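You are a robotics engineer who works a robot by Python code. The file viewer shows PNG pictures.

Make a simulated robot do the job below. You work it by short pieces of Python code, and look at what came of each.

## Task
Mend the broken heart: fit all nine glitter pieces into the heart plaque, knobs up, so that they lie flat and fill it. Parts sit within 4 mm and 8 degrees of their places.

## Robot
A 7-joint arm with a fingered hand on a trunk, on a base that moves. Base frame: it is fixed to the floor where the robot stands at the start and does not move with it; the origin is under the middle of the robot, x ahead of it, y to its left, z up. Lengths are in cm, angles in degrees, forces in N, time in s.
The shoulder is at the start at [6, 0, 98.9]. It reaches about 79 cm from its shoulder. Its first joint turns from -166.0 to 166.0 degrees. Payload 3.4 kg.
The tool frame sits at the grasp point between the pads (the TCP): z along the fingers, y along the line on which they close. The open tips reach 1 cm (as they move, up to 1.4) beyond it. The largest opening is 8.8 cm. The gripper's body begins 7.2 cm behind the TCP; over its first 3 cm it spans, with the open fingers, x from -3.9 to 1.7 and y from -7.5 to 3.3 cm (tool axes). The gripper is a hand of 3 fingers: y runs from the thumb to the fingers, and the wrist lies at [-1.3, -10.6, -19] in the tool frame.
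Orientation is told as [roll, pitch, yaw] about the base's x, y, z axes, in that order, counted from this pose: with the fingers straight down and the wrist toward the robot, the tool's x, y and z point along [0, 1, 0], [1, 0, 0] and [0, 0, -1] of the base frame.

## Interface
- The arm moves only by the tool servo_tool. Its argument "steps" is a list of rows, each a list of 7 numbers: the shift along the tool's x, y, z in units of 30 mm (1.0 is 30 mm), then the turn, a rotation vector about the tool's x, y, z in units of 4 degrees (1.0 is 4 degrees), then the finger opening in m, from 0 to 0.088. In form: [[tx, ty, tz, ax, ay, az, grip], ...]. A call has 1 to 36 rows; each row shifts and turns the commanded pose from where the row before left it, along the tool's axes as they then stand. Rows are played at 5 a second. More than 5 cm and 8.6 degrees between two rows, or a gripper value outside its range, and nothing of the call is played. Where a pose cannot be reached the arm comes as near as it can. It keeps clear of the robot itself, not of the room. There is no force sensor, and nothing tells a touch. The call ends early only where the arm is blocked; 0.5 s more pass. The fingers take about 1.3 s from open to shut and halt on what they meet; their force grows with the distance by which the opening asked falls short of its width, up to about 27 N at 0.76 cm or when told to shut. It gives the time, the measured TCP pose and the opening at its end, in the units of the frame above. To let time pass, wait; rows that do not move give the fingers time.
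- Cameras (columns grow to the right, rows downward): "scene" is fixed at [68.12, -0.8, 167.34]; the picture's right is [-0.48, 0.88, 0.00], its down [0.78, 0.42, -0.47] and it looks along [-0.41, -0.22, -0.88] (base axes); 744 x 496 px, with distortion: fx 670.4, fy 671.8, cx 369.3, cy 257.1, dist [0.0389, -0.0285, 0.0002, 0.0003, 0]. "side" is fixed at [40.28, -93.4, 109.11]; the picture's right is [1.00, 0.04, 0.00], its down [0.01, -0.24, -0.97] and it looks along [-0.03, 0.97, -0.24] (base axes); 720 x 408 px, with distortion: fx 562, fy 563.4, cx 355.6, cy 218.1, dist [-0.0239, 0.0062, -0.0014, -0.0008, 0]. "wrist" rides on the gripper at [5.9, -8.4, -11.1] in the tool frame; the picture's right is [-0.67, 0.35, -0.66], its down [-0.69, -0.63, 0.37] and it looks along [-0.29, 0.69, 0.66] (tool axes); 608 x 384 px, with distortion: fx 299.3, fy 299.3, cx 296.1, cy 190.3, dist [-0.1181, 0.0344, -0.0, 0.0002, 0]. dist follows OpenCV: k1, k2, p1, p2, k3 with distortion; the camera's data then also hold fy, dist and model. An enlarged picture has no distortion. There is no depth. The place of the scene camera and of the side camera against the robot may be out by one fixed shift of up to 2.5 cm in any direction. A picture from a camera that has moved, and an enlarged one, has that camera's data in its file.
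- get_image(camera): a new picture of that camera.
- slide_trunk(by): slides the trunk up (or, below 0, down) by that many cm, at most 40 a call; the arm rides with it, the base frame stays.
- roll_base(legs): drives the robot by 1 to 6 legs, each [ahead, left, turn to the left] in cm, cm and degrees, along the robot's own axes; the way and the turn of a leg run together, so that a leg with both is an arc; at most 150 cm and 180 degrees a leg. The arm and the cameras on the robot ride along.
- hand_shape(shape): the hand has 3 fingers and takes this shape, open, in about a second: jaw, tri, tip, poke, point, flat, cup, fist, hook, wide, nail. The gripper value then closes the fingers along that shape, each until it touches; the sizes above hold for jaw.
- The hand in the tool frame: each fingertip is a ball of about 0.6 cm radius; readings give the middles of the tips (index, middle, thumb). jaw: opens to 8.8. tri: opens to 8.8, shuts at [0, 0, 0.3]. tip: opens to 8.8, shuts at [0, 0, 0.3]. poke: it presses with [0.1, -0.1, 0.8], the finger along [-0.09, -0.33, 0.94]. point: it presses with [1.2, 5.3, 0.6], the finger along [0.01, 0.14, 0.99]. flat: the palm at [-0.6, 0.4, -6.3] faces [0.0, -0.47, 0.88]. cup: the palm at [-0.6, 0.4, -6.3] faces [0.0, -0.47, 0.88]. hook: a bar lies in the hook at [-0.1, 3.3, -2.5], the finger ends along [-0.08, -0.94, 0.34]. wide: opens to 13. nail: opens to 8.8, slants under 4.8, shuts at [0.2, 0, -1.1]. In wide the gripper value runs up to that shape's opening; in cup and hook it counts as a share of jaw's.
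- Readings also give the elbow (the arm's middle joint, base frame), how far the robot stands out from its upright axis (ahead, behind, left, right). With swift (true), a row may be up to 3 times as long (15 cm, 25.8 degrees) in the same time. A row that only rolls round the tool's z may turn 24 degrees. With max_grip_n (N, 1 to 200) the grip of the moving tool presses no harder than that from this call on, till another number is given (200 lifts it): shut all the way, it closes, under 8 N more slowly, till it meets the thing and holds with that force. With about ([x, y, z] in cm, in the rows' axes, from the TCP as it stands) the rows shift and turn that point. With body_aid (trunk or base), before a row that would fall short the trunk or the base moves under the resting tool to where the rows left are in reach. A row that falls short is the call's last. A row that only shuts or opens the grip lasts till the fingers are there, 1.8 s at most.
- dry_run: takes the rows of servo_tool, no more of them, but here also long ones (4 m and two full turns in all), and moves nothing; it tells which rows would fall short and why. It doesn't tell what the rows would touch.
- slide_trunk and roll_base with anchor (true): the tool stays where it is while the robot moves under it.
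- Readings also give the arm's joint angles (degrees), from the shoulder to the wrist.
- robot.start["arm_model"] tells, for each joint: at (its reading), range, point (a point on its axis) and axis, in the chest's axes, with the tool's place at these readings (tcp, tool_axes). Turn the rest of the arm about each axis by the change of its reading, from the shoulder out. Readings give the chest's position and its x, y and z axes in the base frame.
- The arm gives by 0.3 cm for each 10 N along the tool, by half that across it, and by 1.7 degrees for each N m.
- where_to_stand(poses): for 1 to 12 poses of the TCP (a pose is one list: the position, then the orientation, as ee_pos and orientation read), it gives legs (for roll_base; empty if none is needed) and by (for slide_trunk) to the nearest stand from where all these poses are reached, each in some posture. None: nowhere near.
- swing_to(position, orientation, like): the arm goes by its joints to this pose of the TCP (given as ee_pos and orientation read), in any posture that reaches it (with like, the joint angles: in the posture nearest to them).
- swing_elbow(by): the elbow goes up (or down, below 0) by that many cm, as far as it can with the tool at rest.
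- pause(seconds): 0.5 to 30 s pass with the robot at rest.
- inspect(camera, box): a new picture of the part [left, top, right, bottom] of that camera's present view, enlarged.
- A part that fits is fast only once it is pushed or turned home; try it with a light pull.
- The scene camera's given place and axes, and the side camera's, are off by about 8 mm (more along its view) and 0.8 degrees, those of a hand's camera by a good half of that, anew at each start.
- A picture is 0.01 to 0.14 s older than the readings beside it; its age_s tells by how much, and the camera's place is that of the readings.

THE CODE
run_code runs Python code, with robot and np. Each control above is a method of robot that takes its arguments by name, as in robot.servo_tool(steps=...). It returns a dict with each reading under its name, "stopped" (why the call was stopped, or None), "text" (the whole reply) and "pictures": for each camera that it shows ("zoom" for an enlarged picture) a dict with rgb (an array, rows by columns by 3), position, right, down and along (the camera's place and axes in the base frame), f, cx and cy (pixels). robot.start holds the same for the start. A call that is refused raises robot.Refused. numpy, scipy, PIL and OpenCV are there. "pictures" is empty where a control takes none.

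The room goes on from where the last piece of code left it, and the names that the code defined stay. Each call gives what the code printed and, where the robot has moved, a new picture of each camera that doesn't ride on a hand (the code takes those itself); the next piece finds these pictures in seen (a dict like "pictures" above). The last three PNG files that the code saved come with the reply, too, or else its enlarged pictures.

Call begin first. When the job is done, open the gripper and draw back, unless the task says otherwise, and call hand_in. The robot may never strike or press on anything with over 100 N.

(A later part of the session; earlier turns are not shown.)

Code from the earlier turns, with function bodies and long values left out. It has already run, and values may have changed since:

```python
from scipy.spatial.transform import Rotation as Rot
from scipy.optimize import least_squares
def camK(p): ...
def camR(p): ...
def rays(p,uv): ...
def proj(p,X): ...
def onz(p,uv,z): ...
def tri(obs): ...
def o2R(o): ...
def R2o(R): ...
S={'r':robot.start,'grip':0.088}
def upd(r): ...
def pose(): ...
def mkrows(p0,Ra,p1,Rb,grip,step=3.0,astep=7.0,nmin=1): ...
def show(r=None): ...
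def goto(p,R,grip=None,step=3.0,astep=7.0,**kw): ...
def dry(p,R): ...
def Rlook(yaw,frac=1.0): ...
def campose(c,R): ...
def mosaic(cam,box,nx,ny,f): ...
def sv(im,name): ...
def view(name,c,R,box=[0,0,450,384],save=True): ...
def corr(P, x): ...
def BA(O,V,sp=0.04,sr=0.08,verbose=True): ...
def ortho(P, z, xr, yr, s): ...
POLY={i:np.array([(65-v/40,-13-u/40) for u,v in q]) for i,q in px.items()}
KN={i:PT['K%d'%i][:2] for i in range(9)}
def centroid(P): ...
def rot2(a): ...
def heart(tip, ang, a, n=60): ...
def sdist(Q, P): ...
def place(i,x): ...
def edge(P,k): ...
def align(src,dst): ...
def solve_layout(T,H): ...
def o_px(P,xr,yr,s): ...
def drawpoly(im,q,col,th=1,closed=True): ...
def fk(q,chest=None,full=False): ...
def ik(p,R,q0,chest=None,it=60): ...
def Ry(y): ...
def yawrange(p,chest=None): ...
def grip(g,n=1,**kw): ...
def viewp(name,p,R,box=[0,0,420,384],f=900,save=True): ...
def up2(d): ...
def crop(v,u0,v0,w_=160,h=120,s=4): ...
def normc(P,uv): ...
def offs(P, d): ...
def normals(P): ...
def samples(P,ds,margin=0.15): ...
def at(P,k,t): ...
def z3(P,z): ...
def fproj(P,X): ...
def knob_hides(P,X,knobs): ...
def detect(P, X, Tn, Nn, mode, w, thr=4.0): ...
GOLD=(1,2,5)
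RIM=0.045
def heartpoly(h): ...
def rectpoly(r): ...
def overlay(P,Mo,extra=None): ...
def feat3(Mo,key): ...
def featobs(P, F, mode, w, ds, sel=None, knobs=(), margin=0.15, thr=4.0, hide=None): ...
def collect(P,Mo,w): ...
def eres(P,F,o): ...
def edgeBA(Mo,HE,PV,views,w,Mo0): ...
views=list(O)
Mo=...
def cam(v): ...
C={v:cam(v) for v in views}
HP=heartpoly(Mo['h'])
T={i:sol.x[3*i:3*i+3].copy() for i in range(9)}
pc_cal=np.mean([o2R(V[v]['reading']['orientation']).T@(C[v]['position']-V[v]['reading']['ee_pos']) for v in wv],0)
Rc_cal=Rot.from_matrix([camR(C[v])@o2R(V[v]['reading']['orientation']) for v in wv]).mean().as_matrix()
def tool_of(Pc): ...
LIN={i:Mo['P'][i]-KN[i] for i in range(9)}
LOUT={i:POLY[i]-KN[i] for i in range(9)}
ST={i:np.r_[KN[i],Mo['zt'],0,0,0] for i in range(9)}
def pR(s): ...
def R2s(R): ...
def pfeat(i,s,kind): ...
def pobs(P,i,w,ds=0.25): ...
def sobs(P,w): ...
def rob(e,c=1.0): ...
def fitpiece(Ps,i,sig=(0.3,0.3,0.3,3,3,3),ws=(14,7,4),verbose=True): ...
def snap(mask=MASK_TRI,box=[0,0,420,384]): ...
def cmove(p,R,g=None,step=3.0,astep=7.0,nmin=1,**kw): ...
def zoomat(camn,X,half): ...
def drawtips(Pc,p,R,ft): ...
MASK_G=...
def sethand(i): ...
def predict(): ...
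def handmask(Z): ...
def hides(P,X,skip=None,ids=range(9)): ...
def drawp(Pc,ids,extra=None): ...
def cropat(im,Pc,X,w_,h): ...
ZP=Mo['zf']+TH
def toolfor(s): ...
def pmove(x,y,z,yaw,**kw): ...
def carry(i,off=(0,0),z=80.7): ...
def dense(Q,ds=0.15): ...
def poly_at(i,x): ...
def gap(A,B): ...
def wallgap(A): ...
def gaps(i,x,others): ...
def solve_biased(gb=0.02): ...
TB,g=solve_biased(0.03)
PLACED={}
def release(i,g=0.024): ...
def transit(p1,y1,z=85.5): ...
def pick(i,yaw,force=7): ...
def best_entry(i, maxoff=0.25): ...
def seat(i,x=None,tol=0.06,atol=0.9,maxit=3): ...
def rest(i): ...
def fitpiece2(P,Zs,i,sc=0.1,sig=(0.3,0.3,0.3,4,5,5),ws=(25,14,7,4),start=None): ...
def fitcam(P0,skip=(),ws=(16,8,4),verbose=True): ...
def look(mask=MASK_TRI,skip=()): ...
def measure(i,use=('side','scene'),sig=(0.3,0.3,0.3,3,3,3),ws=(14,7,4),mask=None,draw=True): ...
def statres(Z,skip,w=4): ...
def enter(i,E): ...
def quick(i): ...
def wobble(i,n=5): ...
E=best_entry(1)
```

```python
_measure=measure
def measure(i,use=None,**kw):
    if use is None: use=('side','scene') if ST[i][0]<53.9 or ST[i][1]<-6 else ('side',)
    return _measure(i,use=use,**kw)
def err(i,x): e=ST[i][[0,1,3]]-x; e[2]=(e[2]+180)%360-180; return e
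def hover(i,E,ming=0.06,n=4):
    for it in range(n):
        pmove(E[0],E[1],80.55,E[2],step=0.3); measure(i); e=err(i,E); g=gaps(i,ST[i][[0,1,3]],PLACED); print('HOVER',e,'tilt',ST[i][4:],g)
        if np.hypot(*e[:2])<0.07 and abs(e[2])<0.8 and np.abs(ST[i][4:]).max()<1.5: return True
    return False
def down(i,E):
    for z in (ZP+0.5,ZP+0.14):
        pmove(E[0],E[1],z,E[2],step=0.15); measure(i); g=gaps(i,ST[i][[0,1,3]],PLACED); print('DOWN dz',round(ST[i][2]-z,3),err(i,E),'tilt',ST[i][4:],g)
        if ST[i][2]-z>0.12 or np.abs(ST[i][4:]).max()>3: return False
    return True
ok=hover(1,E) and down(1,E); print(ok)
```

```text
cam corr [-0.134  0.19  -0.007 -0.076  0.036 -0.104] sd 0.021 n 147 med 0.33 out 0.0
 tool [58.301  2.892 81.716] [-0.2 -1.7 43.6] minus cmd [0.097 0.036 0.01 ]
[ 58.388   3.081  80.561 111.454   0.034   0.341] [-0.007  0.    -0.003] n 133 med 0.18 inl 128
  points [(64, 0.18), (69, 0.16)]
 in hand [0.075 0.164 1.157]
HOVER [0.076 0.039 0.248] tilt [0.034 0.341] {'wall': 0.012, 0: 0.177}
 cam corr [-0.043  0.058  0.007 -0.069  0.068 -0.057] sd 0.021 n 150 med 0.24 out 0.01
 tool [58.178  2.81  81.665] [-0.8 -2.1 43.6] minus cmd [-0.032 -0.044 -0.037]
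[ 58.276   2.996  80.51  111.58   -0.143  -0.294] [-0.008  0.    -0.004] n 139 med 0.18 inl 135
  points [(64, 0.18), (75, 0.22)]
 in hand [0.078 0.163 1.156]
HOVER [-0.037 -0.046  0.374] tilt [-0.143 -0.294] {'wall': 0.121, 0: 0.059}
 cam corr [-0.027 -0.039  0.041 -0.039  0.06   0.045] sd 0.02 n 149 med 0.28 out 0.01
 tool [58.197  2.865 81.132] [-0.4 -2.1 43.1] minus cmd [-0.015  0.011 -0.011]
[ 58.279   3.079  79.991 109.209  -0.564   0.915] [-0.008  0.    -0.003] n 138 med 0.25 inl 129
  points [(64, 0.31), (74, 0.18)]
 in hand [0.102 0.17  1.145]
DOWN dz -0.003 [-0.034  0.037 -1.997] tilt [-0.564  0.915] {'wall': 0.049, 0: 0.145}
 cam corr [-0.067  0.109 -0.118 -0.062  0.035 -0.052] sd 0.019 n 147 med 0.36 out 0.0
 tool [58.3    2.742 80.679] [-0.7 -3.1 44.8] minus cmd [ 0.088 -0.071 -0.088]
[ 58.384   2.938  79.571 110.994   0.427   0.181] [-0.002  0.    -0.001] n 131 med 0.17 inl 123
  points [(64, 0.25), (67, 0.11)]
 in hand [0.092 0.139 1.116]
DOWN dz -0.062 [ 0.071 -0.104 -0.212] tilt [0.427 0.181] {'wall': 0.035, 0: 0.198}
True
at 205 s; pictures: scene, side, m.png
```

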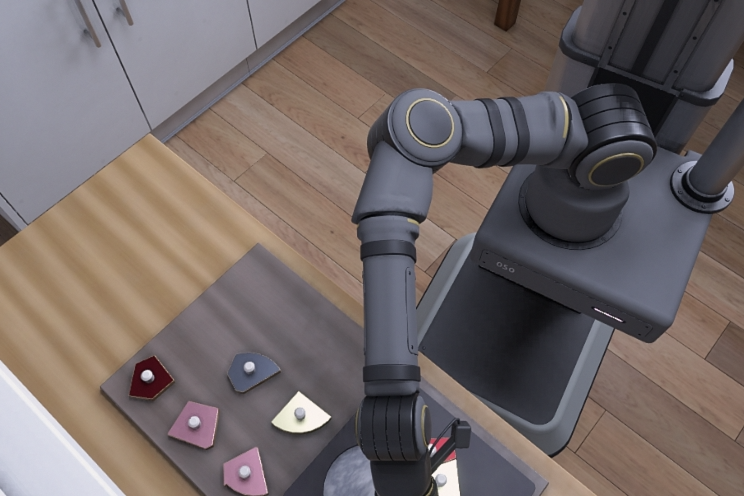

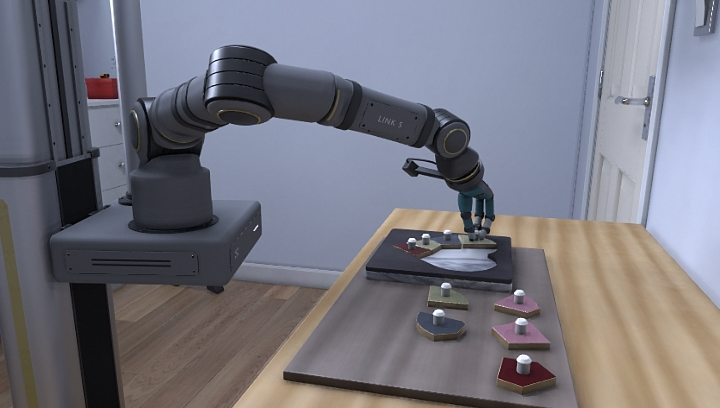

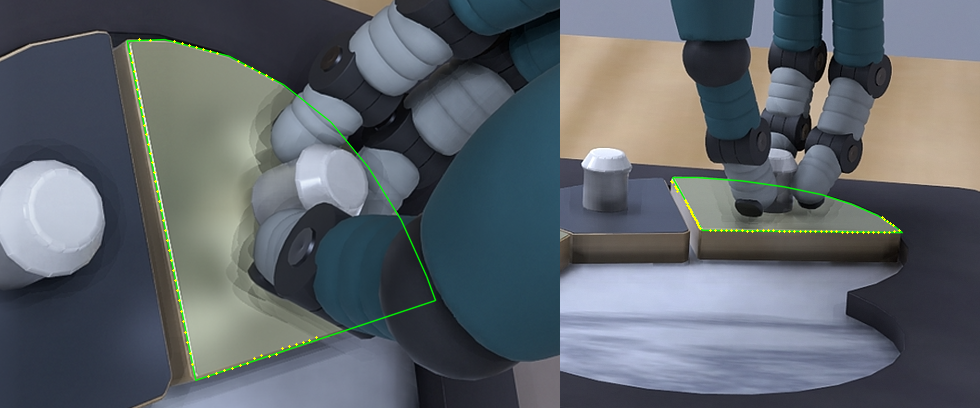

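```python
if seat(1,TB[1]+[-0.03,0.02,0]): release(1)
```

```text
cam corr [ 0.128 -0.011  0.    -0.058  0.081  0.043] sd 0.019 n 148 med 0.35 out 0.01
 tool [58.211  2.98  80.634] [-1.2 -3.  45.3] minus cmd [-0.058 -0.023  0.062]
[ 58.315   3.175  79.5   113.554   0.104  -0.247] [-0.003 -0.    -0.001] n 126 med 0.26 inl 112
  points [(57, 0.34), (69, 0.2)]
 in hand [0.086 0.154 1.141]
ERR [-0.043 -0.016  2.349] dz 0.006 {'wall': 0.008, 0: -0.003}
 cam corr [-0.036  0.148  0.098 -0.06   0.09  -0.118] sd 0.019 n 142 med 0.47 out 0.17
 tool [58.296  3.023 80.604] [-1.1 -2.4 43. ] minus cmd [0.049 0.02  0.007]
[ 58.358   3.189  79.485 110.933  -0.151  -0.154] [-0.004  0.    -0.002] n 138 med 0.25 inl 129
  points [(64, 0.32), (74, 0.17)]
 in hand [0.098 0.114 1.122]
ERR [ 0.    -0.003 -0.272] dz -0.008 {'wall': -0.011, 0: 0.172}
2.25 [[0.78, 1.74, 0.28], [-0.68, 1.79, 0.43], [-0.08, -1.78, 0.28]]
 cam corr [-0.003  0.037  0.021 -0.085  0.064 -0.033] sd 0.025 n 155 med 0.27 out 0.12
 tool [58.261  2.968 84.567] [-1.2 -2.4 43. ] minus cmd [-0.031 -0.055 -0.036]
[ 58.351   3.171  79.485 110.436  -0.135  -0.412] [-0.004 -0.    -0.004] n 160 med 0.19 inl 154
  points [(88, 0.21), (72, 0.17)]
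moved [-0.007 -0.018 -0.    -0.497  0.016 -0.258] err to nominal [ 0.025  0.013 -0.786] {'wall': -0.008, 0: 0.192}
at 213 s; pictures: scene, side, m.png
```

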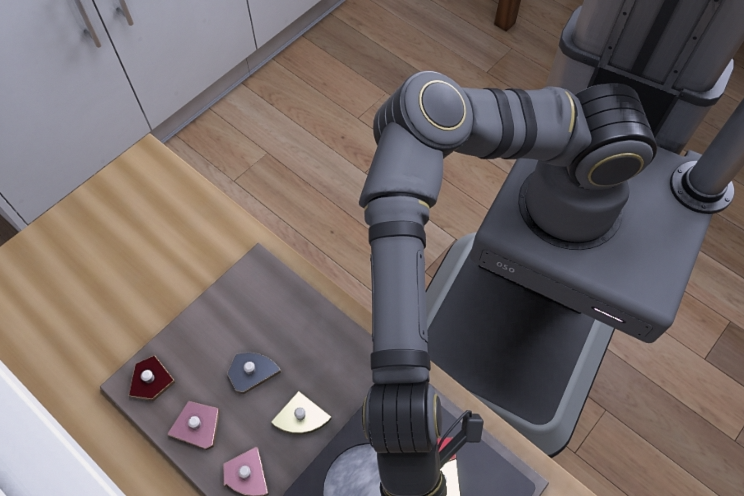

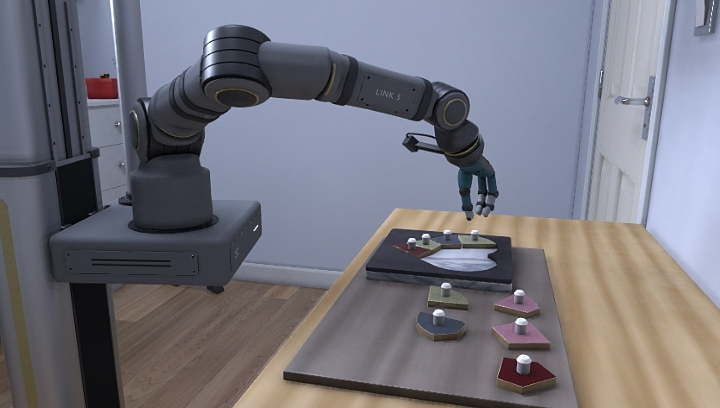

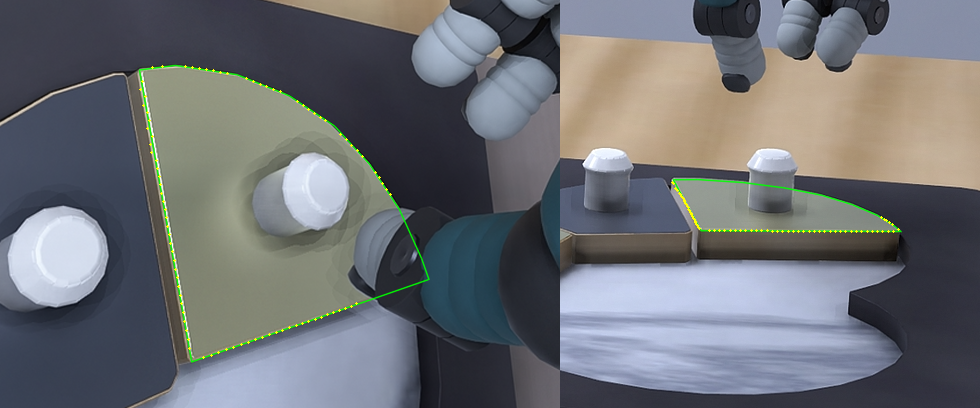

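```python
rest(1)
def survey(poses,ids=None,flat=True,name='sv.png'):
    ids=list(PLACED) if ids is None else ids; Ps=[]
    for p,y in poses:
        transit(p,y,z=max(85.5,p[2])); P=look(skip=tuple(ids)); Ps.append(P)
    for i in ids:
        b=ST[i].copy(); fitpiece(Ps,i,sig=(0.2,0.2,0.003,2,0.02,0.02) if flat else (0.2,0.2,0.2,2,2,2),ws=(8,5,4)); PLACED[i]=ST[i][[0,1,3]].copy(); print('   change',ST[i]-b)
    for i in ids: print(i,'to nominal',err(i,T[i]),gaps(i,PLACED[i],PLACED))
    im=ortho(Ps[0],ZP,(42,64),(-14,8),45)
    for i in ids: drawpoly(im,o_px(poly_at(i,PLACED[i]),(42,64),(-14,8),45),(0,255,0))
    sv(im,name); return Ps
Ps=survey([((57,-6,88),0)])
```

```text
cam corr [0.03  0.003 0.016 0.001 0.043 0.02 ] sd 0.032 n 171 med 0.15 out 0.0
 tool [56.946 -5.954 87.891] [ 0.2  0.2 -0. ] minus cmd [-0.054  0.046 -0.109]
 piece 3 [46.905 -2.435 79.493 94.739 -0.     0.   ] sd [0.01 0.01 0.   0.25 0.02 0.02] n 38 med 0.07 out 0.05
   change [ 0.009 -0.022  0.     0.354 -0.     0.   ]
 piece 2 [ 49.473   0.261  79.493 138.465  -0.      0.   ] sd [0.01 0.01 0.   0.2  0.02 0.02] n 72 med 1.08 out 0.14
   change [ 0.027 -0.05  -0.    -0.761 -0.     0.   ]
 piece 0 [  53.478    2.957   79.494 -169.517   -0.       0.   ] sd [0.01 0.01 0.   0.14 0.02 0.02] n 103 med 0.38 out 0.04
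   change [-0.032 -0.02   0.     0.828 -0.     0.   ]
 piece 1 [ 58.357   3.165  79.493 110.581  -0.     -0.001] sd [0.01 0.01 0.   0.26 0.02 0.02] n 107 med 0.14 out 0.0
   change [ 0.006 -0.006  0.     0.145 -0.    -0.001]
3 to nominal [-0.082 -0.003  0.169] {'wall': 0.025, 2: 0.074}
2 to nominal [-0.051 -0.036 -1.632] {'wall': 0.016, 3: 0.074, 0: 0.067}
0 to nominal [-0.08   0.005  0.144] {'wall': 0.02, 2: 0.067, 1: 0.268}
1 to nominal [ 0.031  0.007 -0.641] {'wall': 0.003, 0: 0.268}
at 217 s; pictures: scene, side, sv.png
```

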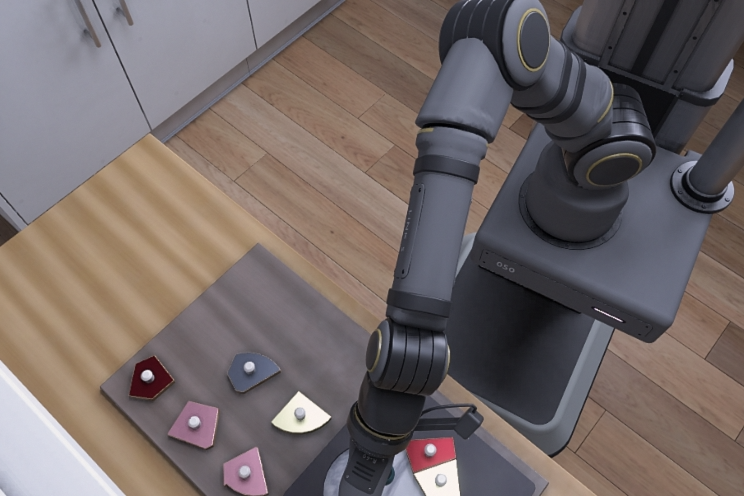

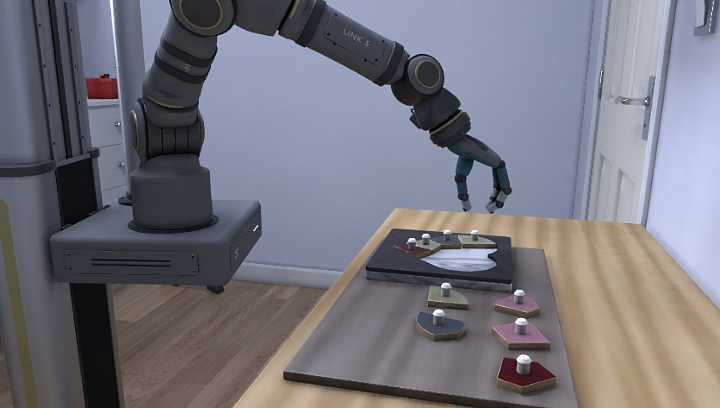

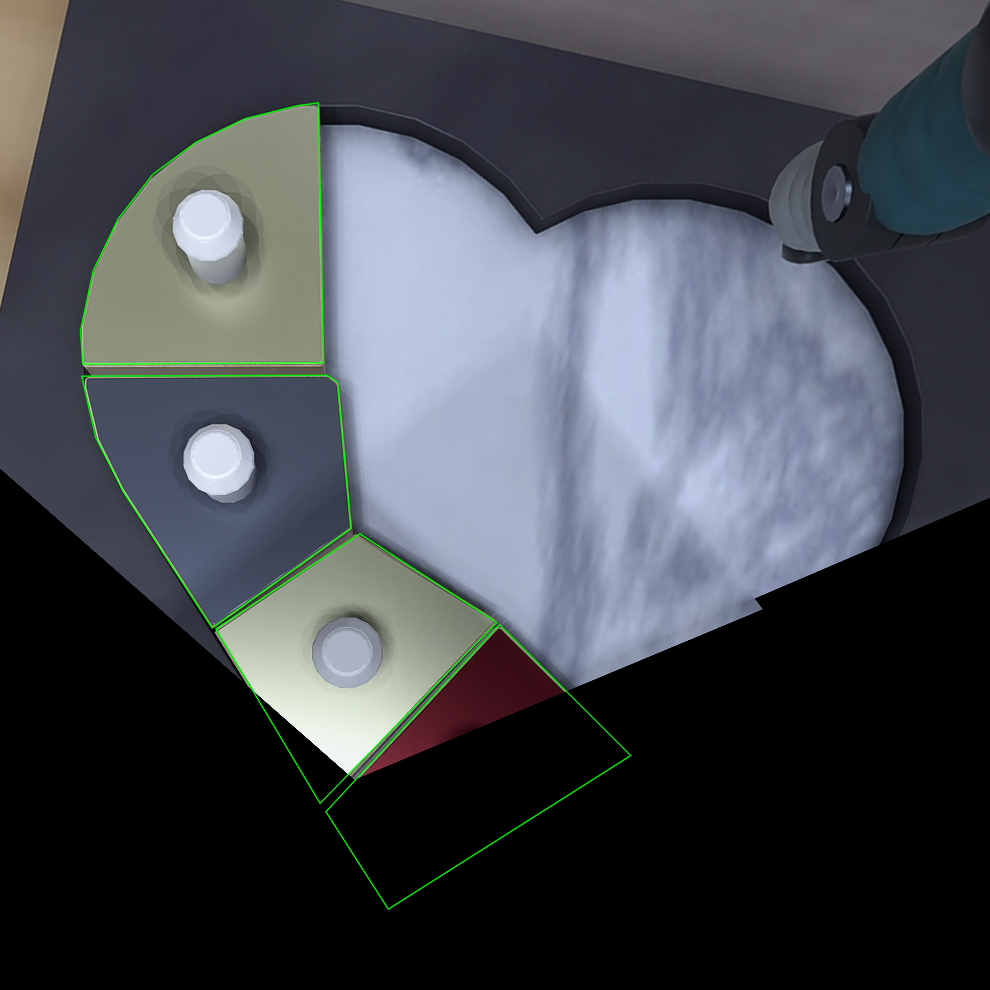

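```python
ST[2][[0,1,3]]=PLACED[2]=np.array([49.45,0.295,139.3])
pick(8,15,force=7)
def wobble2(i,n=6):
    p0,R0_=S['cmd']
    for k in range(n):
        sg=(k%2==0); cmove(p0+[0,0.2*sg,0.6*sg],Rot.from_euler('xyz',[1.5*sg,1.5*sg,3*sg],degrees=True).as_matrix()@R0_,step=0.15); r=upd(robot.pause(seconds=0.5))
        print(r['t'],quick(i)[0].round(2),r['opening'],r['fingertips'])
wobble2(8,8)
```

```text
t 221.3 [60.16, -21.7, 81.42] [0.2, 0.0, 14.7] open 2.25 J [-115.1, -72.7, -110.5, 68.9, -51.3, 43.1, -23.9] elb [19.72, -21.43, 105.54] stop None
 cam corr [ 0.065 -0.003  0.028  0.027  0.051 -0.051] sd 0.024 n 165 med 0.16 out 0.04
 tool [ 60.003 -21.576  81.405] [ 0.2 -0.1 14.7] minus cmd [0.054 0.163 0.103]
 piece 8 [ 60.096 -21.7    78.101  -1.026   0.      0.001] sd [0.01 0.01 0.   0.18 0.02 0.02] n 83 med 0.32 out 0.06
 shift [ 0.012 -0.039 -0.001]
 cam corr [ 0.086 -0.033  0.03   0.022  0.063 -0.024] sd 0.021 n 147 med 0.15 out 0.01
 tool [ 59.976 -21.864  79.345] [ 0.2 -0.1 15.2] minus cmd [ 0.027 -0.125  0.043]
0.73 [[0.72, 0.97, 0.31], [-0.78, 0.61, 0.31], [0.04, -0.91, 0.12]]
 in hand [-0.001  0.152  1.201]
0.5 [[0.72, 0.97, 0.31], [-0.78, 0.61, 0.31], [-0.02, -0.98, 0.28]]
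 cam corr [-0.023  0.014  0.02  -0.049  0.001  0.09 ] sd 0.024 n 117 med 0.12 out 0.0
 tool [ 59.934 -21.686  81.28 ] [-0.5  0.2 15.2] minus cmd [-0.015  0.053 -0.022]
[ 59.937 -21.6    80.16    2.702   0.503   5.786] [-0.017  0.002 -0.005] n 186 med 0.4 inl 148
  points [(68, 0.68), (71, 0.4), (47, 0.2)]
 in hand [0.084 0.045 1.115]
230.9 [-0.02  0.03 -0.   -1.15  0.   -1.64] 0.47 [[0.77, 0.9, 0.3], [-0.67, 0.64, 0.34], [0.0, -0.96, 0.34]]
232.8 [-0.   -0.   -0.   -0.64 -0.75 -0.82] 0.69 [[0.84, 0.9, 0.2], [-0.67, 0.64, 0.34], [0.0, -0.98, 0.17]]
234.8 [-0.    0.01 -0.   -0.86  0.06 -1.84] 0.54 [[0.84, 0.9, 0.2], [-0.67, 0.64, 0.34], [0.0, -0.98, 0.17]]
236.8 [-0.    0.01 -0.   -0.73  0.12 -1.69] 0.54 [[0.84, 0.9, 0.2], [-0.67, 0.64, 0.34], [0.0, -0.98, 0.17]]
238.6 [-0.    0.01 -0.   -0.66  0.3  -1.62] 0.54 [[0.84, 0.9, 0.2], [-0.67, 0.64, 0.34], [0.0, -0.98, 0.17]]
240.5 [-0.    0.01 -0.   -1.53  0.44 -1.76] 0.57 [[0.84, 0.9, 0.2], [-0.67, 0.64, 0.34], [0.0, -0.98, 0.17]]
242.4 [-0.01  0.01 -0.   -2.5   0.9  -1.12] 0.58 [[0.84, 1.02, 0.23], [-0.67, 0.64, 0.34], [0.01, -0.93, 0.23]]
244.3 [ 0.    0.01  0.    0.16  0.54 -1.38] 0.52 [[0.76, 0.97, 0.29], [-0.67, 0.64, 0.34], [-0.02, -0.9, 0.2]]
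at 244 s; pictures: scene, side, m.png
```

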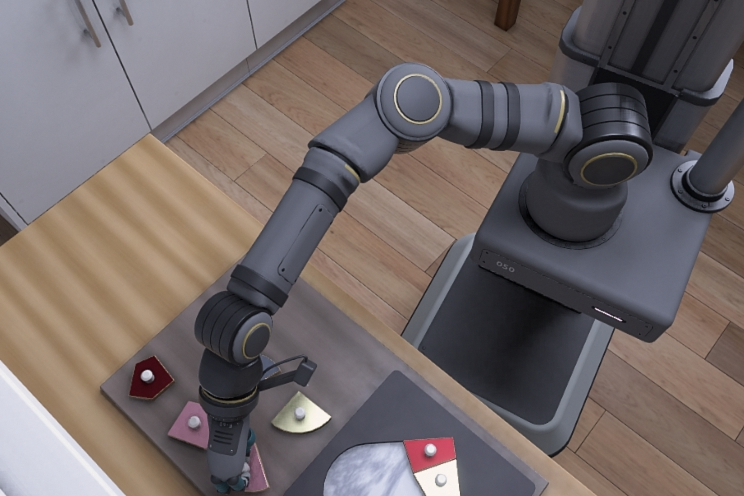

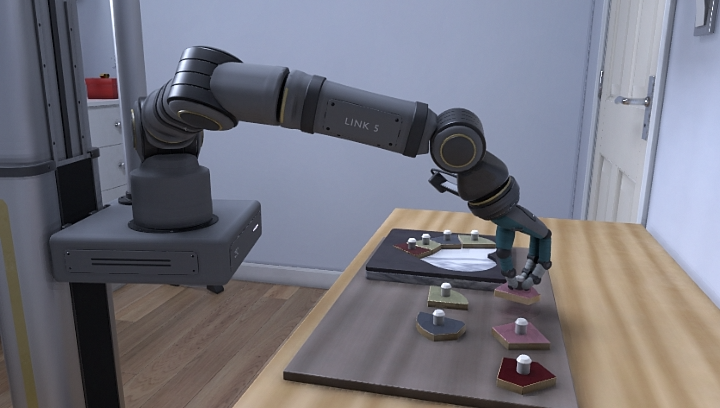

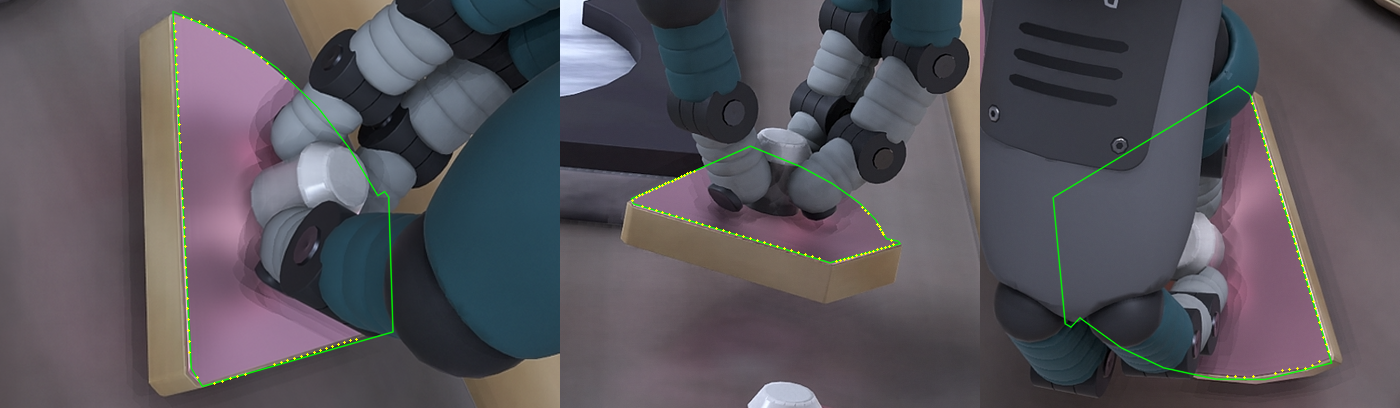

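```python
pmove(KN[8][0],KN[8][1],78.6,0,step=0.5)
for F in (12,4):
    r=grip(0.0,1,max_grip_n=F); r=upd(robot.pause(seconds=1.5)); print('F',F,r['opening'],r['fingertips'])
    wobble2(8,8)
measure(8,use=('side','scene'),ws=(25,14,7,4))
```

```text
F 12 0.31 [[0.7, 0.94, 0.46], [-0.7, 0.63, 0.43], [0.07, -0.87, 0.18]]
249.5 [-0.01  0.01 -0.   -1.47 -0.2   1.14] 0.31 [[0.7, 0.94, 0.46], [-0.7, 0.63, 0.43], [0.07, -0.87, 0.18]]
251.3 [-0.01  0.01 -0.01 -1.58 -0.11  1.29] 0.31 [[0.7, 0.94, 0.46], [-0.7, 0.63, 0.43], [0.07, -0.87, 0.18]]
253.2 [-0.01  0.01 -0.01 -1.64 -0.19  1.35] 0.33 [[0.7, 0.94, 0.46], [-0.7, 0.63, 0.43], [0.07, -0.87, 0.18]]
255.2 [ 0.    0.03  0.    3.46 -0.86  1.23] 0.38 [[0.83, 0.91, 0.24], [-0.78, 0.51, 0.29], [-0.11, -0.93, 0.28]]
257.0 [-0.    0.04  0.    2.19 -0.08  0.58] 0.47 [[0.83, 0.91, 0.24], [-0.78, 0.51, 0.29], [0.02, -0.98, 0.17]]
259.1 [ 0.    0.04 -0.    2.07 -0.01  0.69] 0.47 [[0.83, 0.91, 0.24], [-0.78, 0.51, 0.29], [0.02, -0.98, 0.17]]
261.0 [0.   0.04 0.   2.14 0.05 0.85] 0.41 [[0.83, 0.91, 0.24], [-0.78, 0.51, 0.29], [0.02, -0.98, 0.17]]
262.9 [0.   0.04 0.   2.07 0.13 0.91] 0.41 [[0.83, 0.91, 0.24], [-0.78, 0.51, 0.29], [0.02, -0.98, 0.17]]
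F 4 0.49 [[0.79, 0.89, 0.41], [-0.72, 0.63, 0.38], [0.02, -1.04, 0.17]]
266.8 [-0.02  0.01 -0.01 -1.79 -1.8  -0.  ] 0.5 [[0.79, 0.89, 0.41], [-0.72, 0.63, 0.38], [0.02, -1.04, 0.17]]
268.6 [-0.02  0.01 -0.01 -1.9  -1.82  0.12] 0.5 [[0.79, 0.89, 0.41], [-0.72, 0.63, 0.38], [0.02, -1.04, 0.17]]
270.4 [-0.02  0.01 -0.01 -1.89 -1.82  0.05] 0.5 [[0.79, 0.89, 0.41], [-0.72, 0.63, 0.38], [0.02, -1.04, 0.17]]
272.3 [-0.02  0.01 -0.01 -1.89 -1.83  0.17] 0.5 [[0.79, 0.89, 0.41], [-0.72, 0.63, 0.38], [0.02, -1.04, 0.17]]
274.1 [-0.02  0.01 -0.01 -1.86 -1.81  0.09] 0.5 [[0.79, 0.89, 0.41], [-0.72, 0.63, 0.38], [0.02, -1.04, 0.17]]
276.1 [-0.02  0.01 -0.01 -1.86 -1.81  0.21] 0.5 [[0.79, 0.89, 0.41], [-0.72, 0.63, 0.38], [0.02, -1.04, 0.17]]
277.8 [-0.02  0.01 -0.01 -1.83 -1.82  0.11] 0.5 [[0.79, 0.89, 0.41], [-0.72, 0.63, 0.38], [0.02, -1.04, 0.17]]
279.7 [-0.02  0.01 -0.01 -1.85 -1.8   0.25] 0.5 [[0.79, 0.89, 0.41], [-0.72, 0.63, 0.38], [0.02, -1.04, 0.17]]
 cam corr [ 0.092  0.005 -0.121 -0.027  0.014 -0.075] sd 0.022 n 107 med 0.11 out 0.0
 tool [ 59.974 -21.83   79.664] [-2.5 -5.3 12.5] minus cmd [ 0.026 -0.101 -0.044]
[ 60.059 -21.744  78.542  -0.107   0.08   -0.67 ] [-0.007  0.004 -0.001] n 174 med 0.34 inl 141
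  points [(66, 0.57), (67, 0.36), (41, 0.13)]
 in hand [0.109 0.004 1.122]
at 280 s; pictures: scene, side, m.png
```

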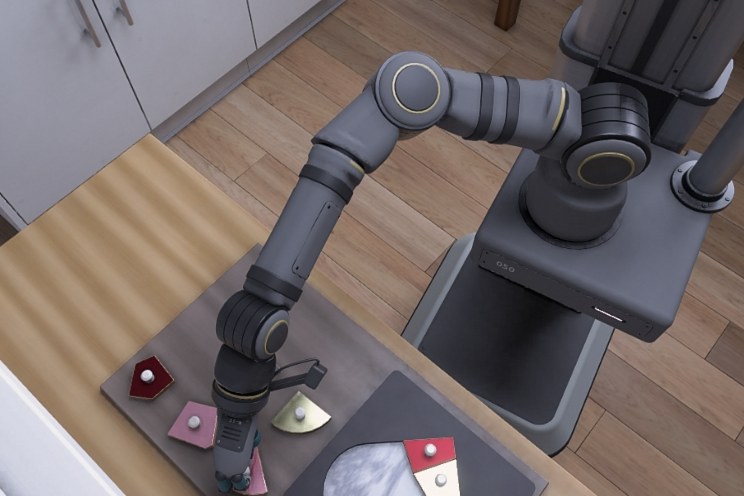

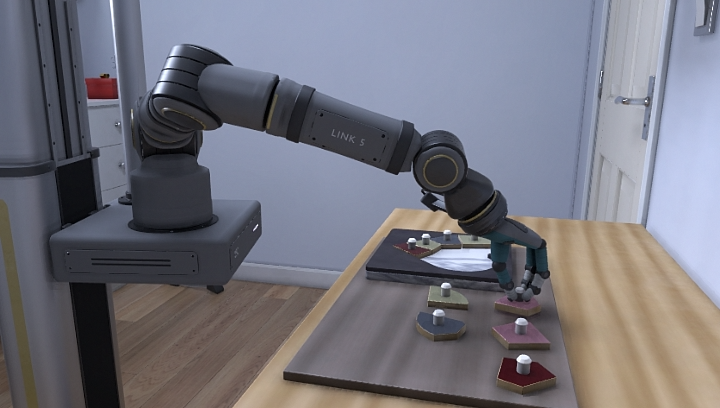

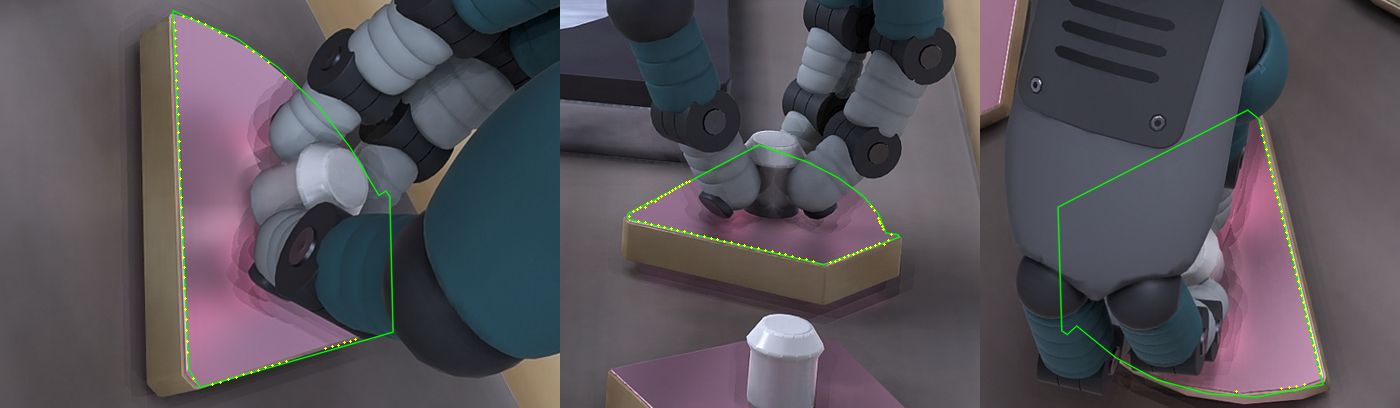

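```python
G8=[([S['P']]+S['Zs'],ST[8].copy(),dict((j,ST[j].copy()) for j in ST))]
E=best_entry(8)
carry(8,E[:2]-T[8][:2],z=80.9)
measure(8,ws=(25,14,7,4))
G8.append(([S['P']]+S['Zs'],ST[8].copy(),dict((j,ST[j].copy()) for j in ST)))
ims=[]
for v in ['w1','w6','w8']:
    im=ortho(C[v],Mo['zt'],(56,64),(-26,-17),60); drawpoly(im,o_px(Mo['P'][8],(56,64),(-26,-17),60),(0,255,0)); ims.append(im)
sv(np.hstack(ims),'c.png')
```

```text
entry [ 58.444  -1.516 -44.275] [-0.188 -0.068  0.   ] {'wall': 0.129, 0: 0.144, 1: 0.167}
t 286.4 [58.56, -1.47, 82.16] [-2.5, -4.7, -32.1] open 0.5 J [-141.1, -51.7, -120.3, 99.7, -100.0, 58.4, 96.9] elb [24.81, -11.19, 113.92] stop None
[[0.79, 0.89, 0.41], [-0.72, 0.63, 0.38], [0.02, -1.04, 0.17]]
 cam corr [ 0.106 -0.009  0.065 -0.01  -0.012  0.065] sd 0.018 n 226 med 0.27 out 0.04
 tool [58.421 -1.517 82.105] [ -2.4  -4.7 -32.1] minus cmd [0.089 0.    0.084]
[ 58.532  -1.462  80.998 -45.217   0.565   0.957] [-0.005  0.002  0.002] n 140 med 0.66 inl 89
  points [(65, 0.37), (75, 0.83)]
 in hand [ 0.154 -0.02   1.106]
at 287 s; pictures: scene, side, m.png, c.png
```

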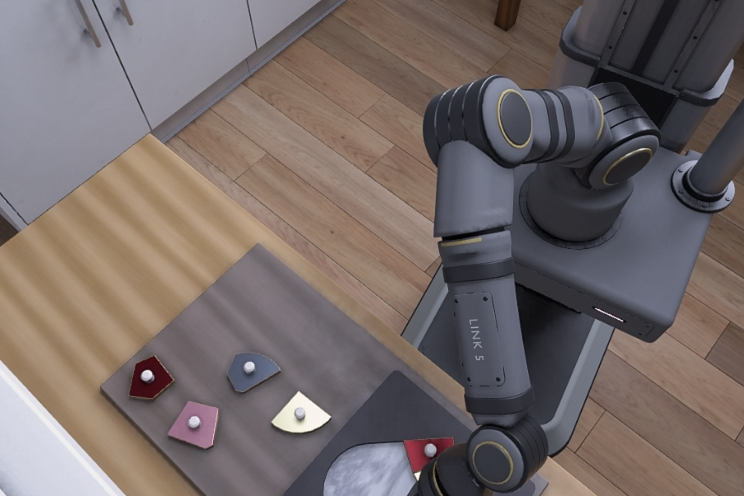

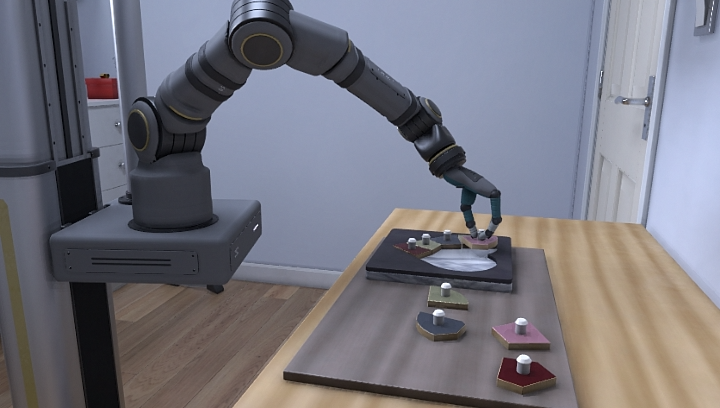

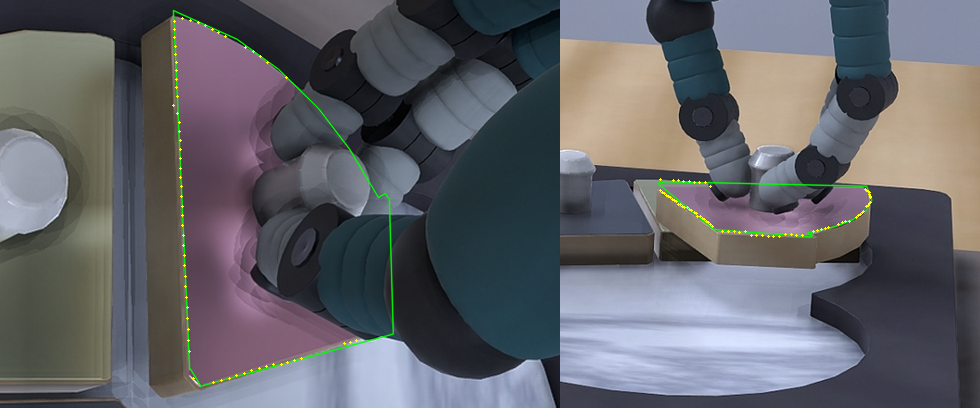

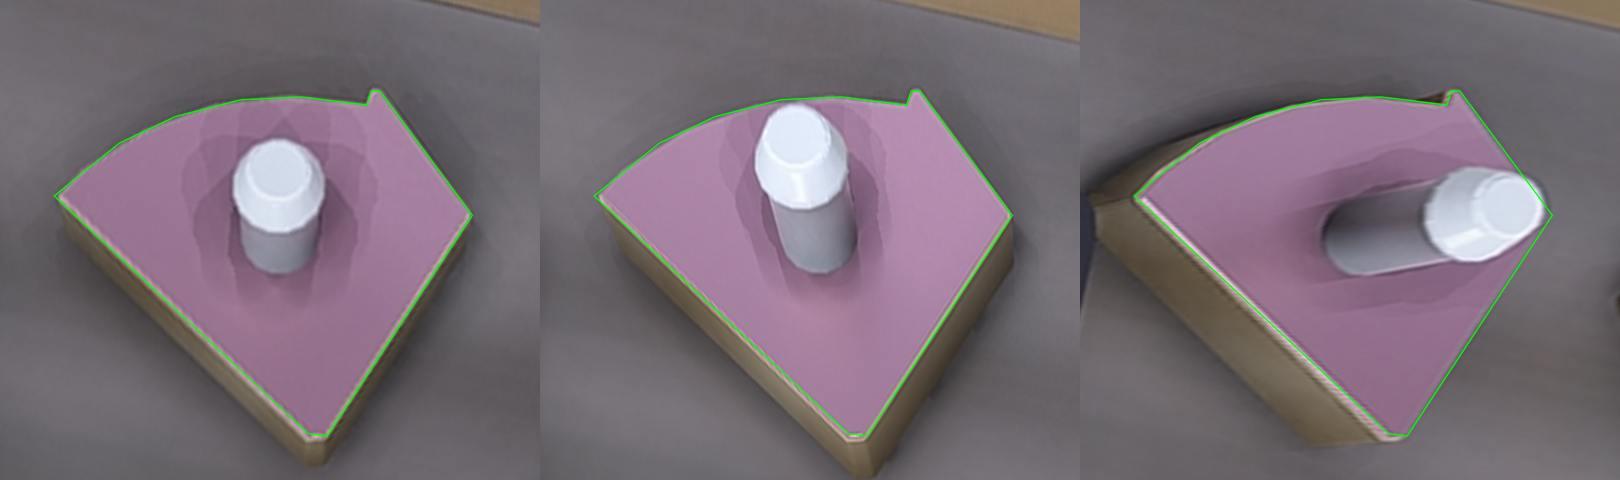

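```python
_detect=detect
def detect(P,X,Tn,Nn,mode,w,thr=4.0):
    if mode in('pink','blue'):
        if ('_'+mode) not in P:
            f=P['rgb'].astype(np.float32)
            c=((f[...,0]*0.3+f[...,2]*0.7)-f[...,1])/(f.mean(2)+10)*120 if mode=='pink' else (f[...,2]-f[...,0])/(f.mean(2)+10)*100
            P['_'+mode]=np.repeat(((c+100).clip(1,255)*(f.sum(2)>1.5))[...,None],3,2)
        Q=dict(P); Q['rgb']=P['_'+mode]; return _detect(Q,X,Tn,Nn,'drop',w,2.5)
    return _detect(P,X,Tn,Nn,mode,w,thr)
def pobs(P,i,w,ds=0.25):
    out=[]; hd=lambda X: hides(P,X,i)
    def add(kind,mode,sel,wt,thr=4):
        o=featobs(P,pfeat(i,ST[i],kind),mode,w,ds,sel,hide=hd,thr=thr)
        if o: o['key']=(kind,i);o['wt']=wt; out.append(o)
    if i in GOLD: add('out','any' if ST[i][1]>-14 and i not in PLACED else 'drop',(-1.8,0.0),1); add('out','drop',(0.0,9),0.4)
    elif i in (7,8): add('in','pink',None,1)
    else: add('in','inlay',None,1)
    return out
ST0={i:np.r_[KN[i],Mo['zt'],0,0,0] for i in range(9)}
def refine(i,groups=()):
    keep={j:ST[j].copy() for j in ST}; L0=LIN[i].copy(); poses=[g[1].copy() for g in groups]
    for w in (5,4):
        OB=[]
        ST.update({j:ST0[j].copy() for j in ST0})
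        for v in views:
            for o in pobs(C[v],i,w,0.15): OB.append((C[v],o,-1))
        for gi,g in enumerate(groups):
            ST.update({j:g[2][j].copy() for j in g[2]}); ST[i]=poses[gi]
            for Q in g[0]:
                for o in pobs(Q,i,w,0.15): OB.append((Q,o,gi))
        n=L0.size
        def res(x,raw=False):
            LIN[i]=x[:n].reshape(-1,2); LOUT[i]=offs(LIN[i],RIM); ps=list(x[n:].reshape(-1,6))+[ST0[i]]
            e=np.concatenate([eres(Q,pfeat(i,ps[gi],o['key'][0]),o) for Q,o,gi in OB])
            return e if raw else np.r_[rob(e),(LIN[i]-L0).ravel()/0.08,(x[n:]-np.ravel([g[1] for g in groups]))/np.tile([.2,.2,.2,2,2,2],len(groups))]
        x0=np.r_[LIN[i].ravel(),np.ravel(poses)]; e0=res(x0,True); sol=least_squares(res,x0); e=res(sol.x,True); poses=list(sol.x[n:].reshape(-1,6))
        print(i,len(e),np.median(abs(e0)).round(2),'->',np.median(abs(e)).round(2))
    ST.update(keep); POLY[i]=LOUT[i]+KN[i]; print((LIN[i]-L0).round(2).tolist()); return poses
ps=refine(8,G8); print(ps); ST[8]=ps[1]; sethand(8)
refine(7)
sol=solve_layout(T,HP); T={i:sol.x[3*i:3*i+3].copy() for i in range(9)}
print('gaps',sol.x[27:],'rms',np.sqrt((sol.fun**2).mean()))
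TB,g=solve_biased(0.03); print(g)
for i in range(9): print(i,T[i],TB[i]-T[i],gaps(i,TB[i],TB))
print(gaps(8,TB[8],PLACED))
```

```text
8 922 1.26 -> 0.25
8 921 0.26 -> 0.24
[[0.03, -0.05], [-0.03, -0.01], [-0.01, -0.01], [-0.02, -0.0], [-0.03, 0.0], [-0.03, -0.01], [-0.0, -0.01], [-0.02, 0.03], [0.0, 0.07], [0.01, 0.05], [-0.05, 0.03]]
[array([ 60.059, -21.717,  78.482,   0.87 ,   0.748,  -0.855]), array([ 58.553,  -1.492,  80.932, -43.465,   0.014,  -0.42 ])]
 in hand [0.143 0.008 1.175]
7 951 0.93 -> 0.45
7 939 0.45 -> 0.45
[[-0.02, 0.03], [0.05, -0.06], [-0.04, 0.02], [0.01, 0.03], [-0.05, 0.01]]
gaps [0.149 0.071] rms 0.015340848047520957
0.18975205544893908
0 [  53.578    2.964 -169.934] [-0.02   0.04  -0.438] {'wall': 0.012, 1: 0.171, 2: 0.186, 6: 0.152, 8: 0.228}
1 [ 58.355   3.132 110.571] [0.047 0.03  0.294] {'wall': 0.003, 0: 0.171, 6: 0.633, 8: 0.191}
2 [ 49.535   0.302 140.135] [-0.045  0.027 -0.155] {'wall': 0.031, 0: 0.186, 3: 0.195, 6: 0.187, 7: 0.204}
3 [46.979 -2.426 94.799] [-0.065 -0.003 -0.162] {'wall': 0.026, 2: 0.195, 6: 0.341, 7: 0.157}
4 [ 57.535  -7.121 160.263] [ 0.044 -0.03  -0.095] {'wall': 0.013, 5: 0.184, 6: 0.198, 7: 0.204, 8: 0.137}
5 [  54.101  -10.296 -129.918] [-0.008 -0.04   0.258] {'wall': 0.007, 4: 0.184, 7: 0.133}
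6 [53.784 -2.481 75.098] [-0.003  0.003  0.118] {'wall': 2.808, 0: 0.152, 1: 0.633, 2: 0.187, 3: 0.341, 4: 0.198, 7: 0.15, 8: 0.139}
7 [ 50.754  -6.575 -59.683] [-0.02  -0.018  0.139] {'wall': 0.028, 2: 0.204, 3: 0.157, 4: 0.204, 5: 0.133, 6: 0.15}
8 [ 58.61   -1.446 -44.642] [ 0.038 -0.026  0.522] {'wall': -0.019, 0: 0.228, 1: 0.191, 4: 0.137, 6: 0.139}
{'wall': -0.019, 0: 0.25, 1: 0.178}
at 287 s; pictures: none, as the robot has not moved
```

```python
E=best_entry(8)
ok=hover(8,E) and down(8,E); print(ok)
```

```text
entry [ 58.46  -1.54 -44.12] [-0.188 -0.068  0.   ] {'wall': 0.131, 0: 0.152, 1: 0.242}
 cam corr [-0.006  0.095 -0.014  0.016 -0.006  0.06 ] sd 0.018 n 216 med 0.25 out 0.04
 tool [58.356 -1.556 81.628] [ -2.6  -4.1 -32.7] minus cmd [ 0.025  0.006 -0.098]
[ 58.477  -1.533  80.441 -44.124   0.382   0.273] [-0.004  0.    -0.003] n 141 med 0.17 inl 125
  points [(69, 0.09), (72, 0.32)]
 in hand [0.142 0.009 1.183]
HOVER [ 0.017  0.008 -0.004] tilt [0.382 0.273] {'wall': 0.126, 0: 0.16, 1: 0.235}
 cam corr [0.041 0.003 0.053 0.015 0.022 0.087] sd 0.018 n 216 med 0.31 out 0.01
 tool [58.283 -1.571 81.211] [ -2.9  -4.6 -32.7] minus cmd [-0.046 -0.015  0.034]
[ 58.409  -1.548  80.037 -44.196  -0.094  -0.   ] [-0.004  0.    -0.002] n 141 med 0.16 inl 126
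  points [(69, 0.1), (72, 0.29)]
 in hand [0.148 0.003 1.17 ]
DOWN dz 0.043 [-0.051 -0.008 -0.076] tilt [-0.094 -0.   ] {'wall': 0.156, 0: 0.119, 1: 0.254}
 cam corr [ 0.067 -0.011  0.003  0.015  0.078  0.003] sd 0.017 n 209 med 0.29 out 0.01
 tool [58.326 -1.591 80.84 ] [ -2.9  -4.5 -32.7] minus cmd [-0.005 -0.026  0.035]
[ 58.449  -1.558  79.673 -44.154   0.034  -0.081] [-0.004  0.    -0.002] n 142 med 0.18 inl 128
  points [(69, 0.1), (73, 0.24)]
 in hand [ 0.155 -0.003  1.162]
DOWN dz 0.04 [-0.011 -0.018 -0.034] tilt [ 0.034 -0.081] {'wall': 0.124, 0: 0.155, 1: 0.262}
True
at 291 s; pictures: scene, side, m.png
```

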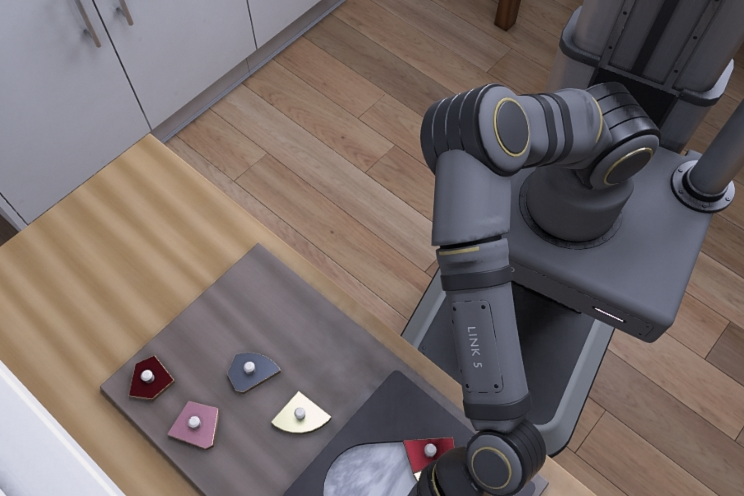

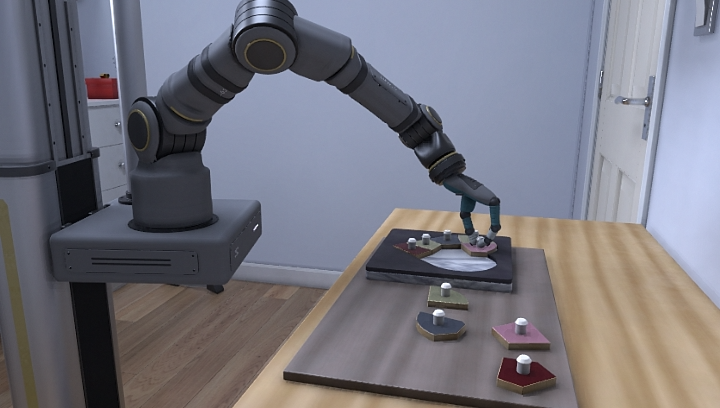

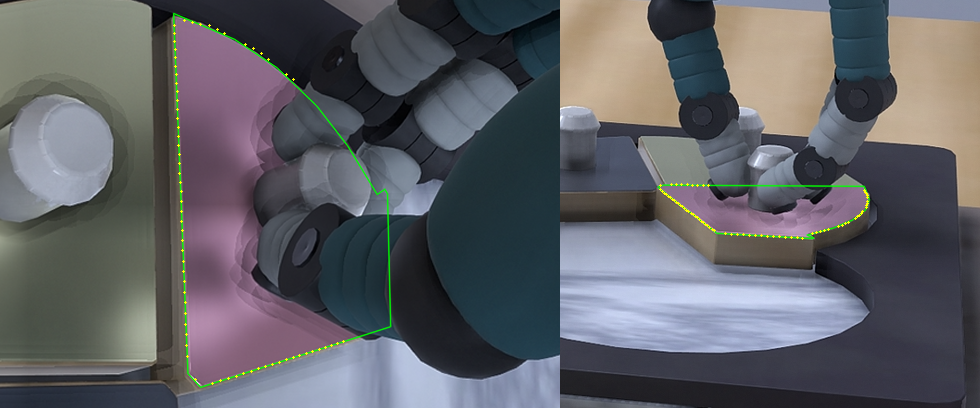

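```python
x=TB[8]+[0.0,0.05,-0.3]; print(gaps(8,x,PLACED))
if seat(8,x): release(8)
```

```text
{'wall': -0.026, 0: 0.217, 1: 0.145}
 cam corr [ 0.06  -0.123 -0.099  0.01   0.11   0.047] sd 0.017 n 188 med 0.27 out 0.02
 tool [58.486 -1.39  80.623] [ -2.9  -4.6 -32.7] minus cmd [-0.035  0.063 -0.005]
[ 58.601  -1.351  79.478 -44.156   0.586  -0.286] [-0.005  0.    -0.003] n 141 med 0.15 inl 126
  points [(69, 0.1), (72, 0.3)]
 in hand [ 0.154 -0.011  1.138]
ERR [-0.047  0.071  0.264] dz -0.015 {'wall': -0.027, 0: 0.139, 1: 0.058}
 cam corr [ 0.093 -0.083  0.102  0.118  0.052  0.097] sd 0.017 n 208 med 0.29 out 0.0
 tool [58.616 -1.511 80.686] [ -3.6  -4.6 -33.3] minus cmd [ 0.082 -0.062  0.08 ]
[ 58.682  -1.45   79.511 -45.074   0.112   0.328] [-0.001 -0.    -0.002] n 143 med 0.14 inl 133
  points [(71, 0.08), (72, 0.23)]
 in hand [ 0.161 -0.071  1.164]
ERR [ 0.034 -0.028 -0.654] dz 0.017 {'wall': -0.045, 0: 0.26, 1: 0.17}
2.47 [[0.79, 1.75, 0.24], [-0.73, 1.76, 0.2], [-0.03, -1.93, 0.33]]
 cam corr [ 0.062 -0.031  0.08  -0.025 -0.039  0.032] sd 0.021 n 283 med 0.2 out 0.0
 tool [58.566 -1.425 84.557] [ -3.5  -4.7 -33.3] minus cmd [-0.049  0.086 -0.128]
[ 58.675  -1.446  79.49  -44.904   0.638  -0.079] [-0.005  0.001  0.001] n 178 med 0.19 inl 170
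  points [(89, 0.13), (89, 0.24)]
moved [-0.007  0.005 -0.021  0.17   0.527 -0.407] err to nominal [ 0.065  0.    -0.262] {'wall': -0.031, 0: 0.252, 1: 0.173}
at 299 s; pictures: scene, side, m.png
```

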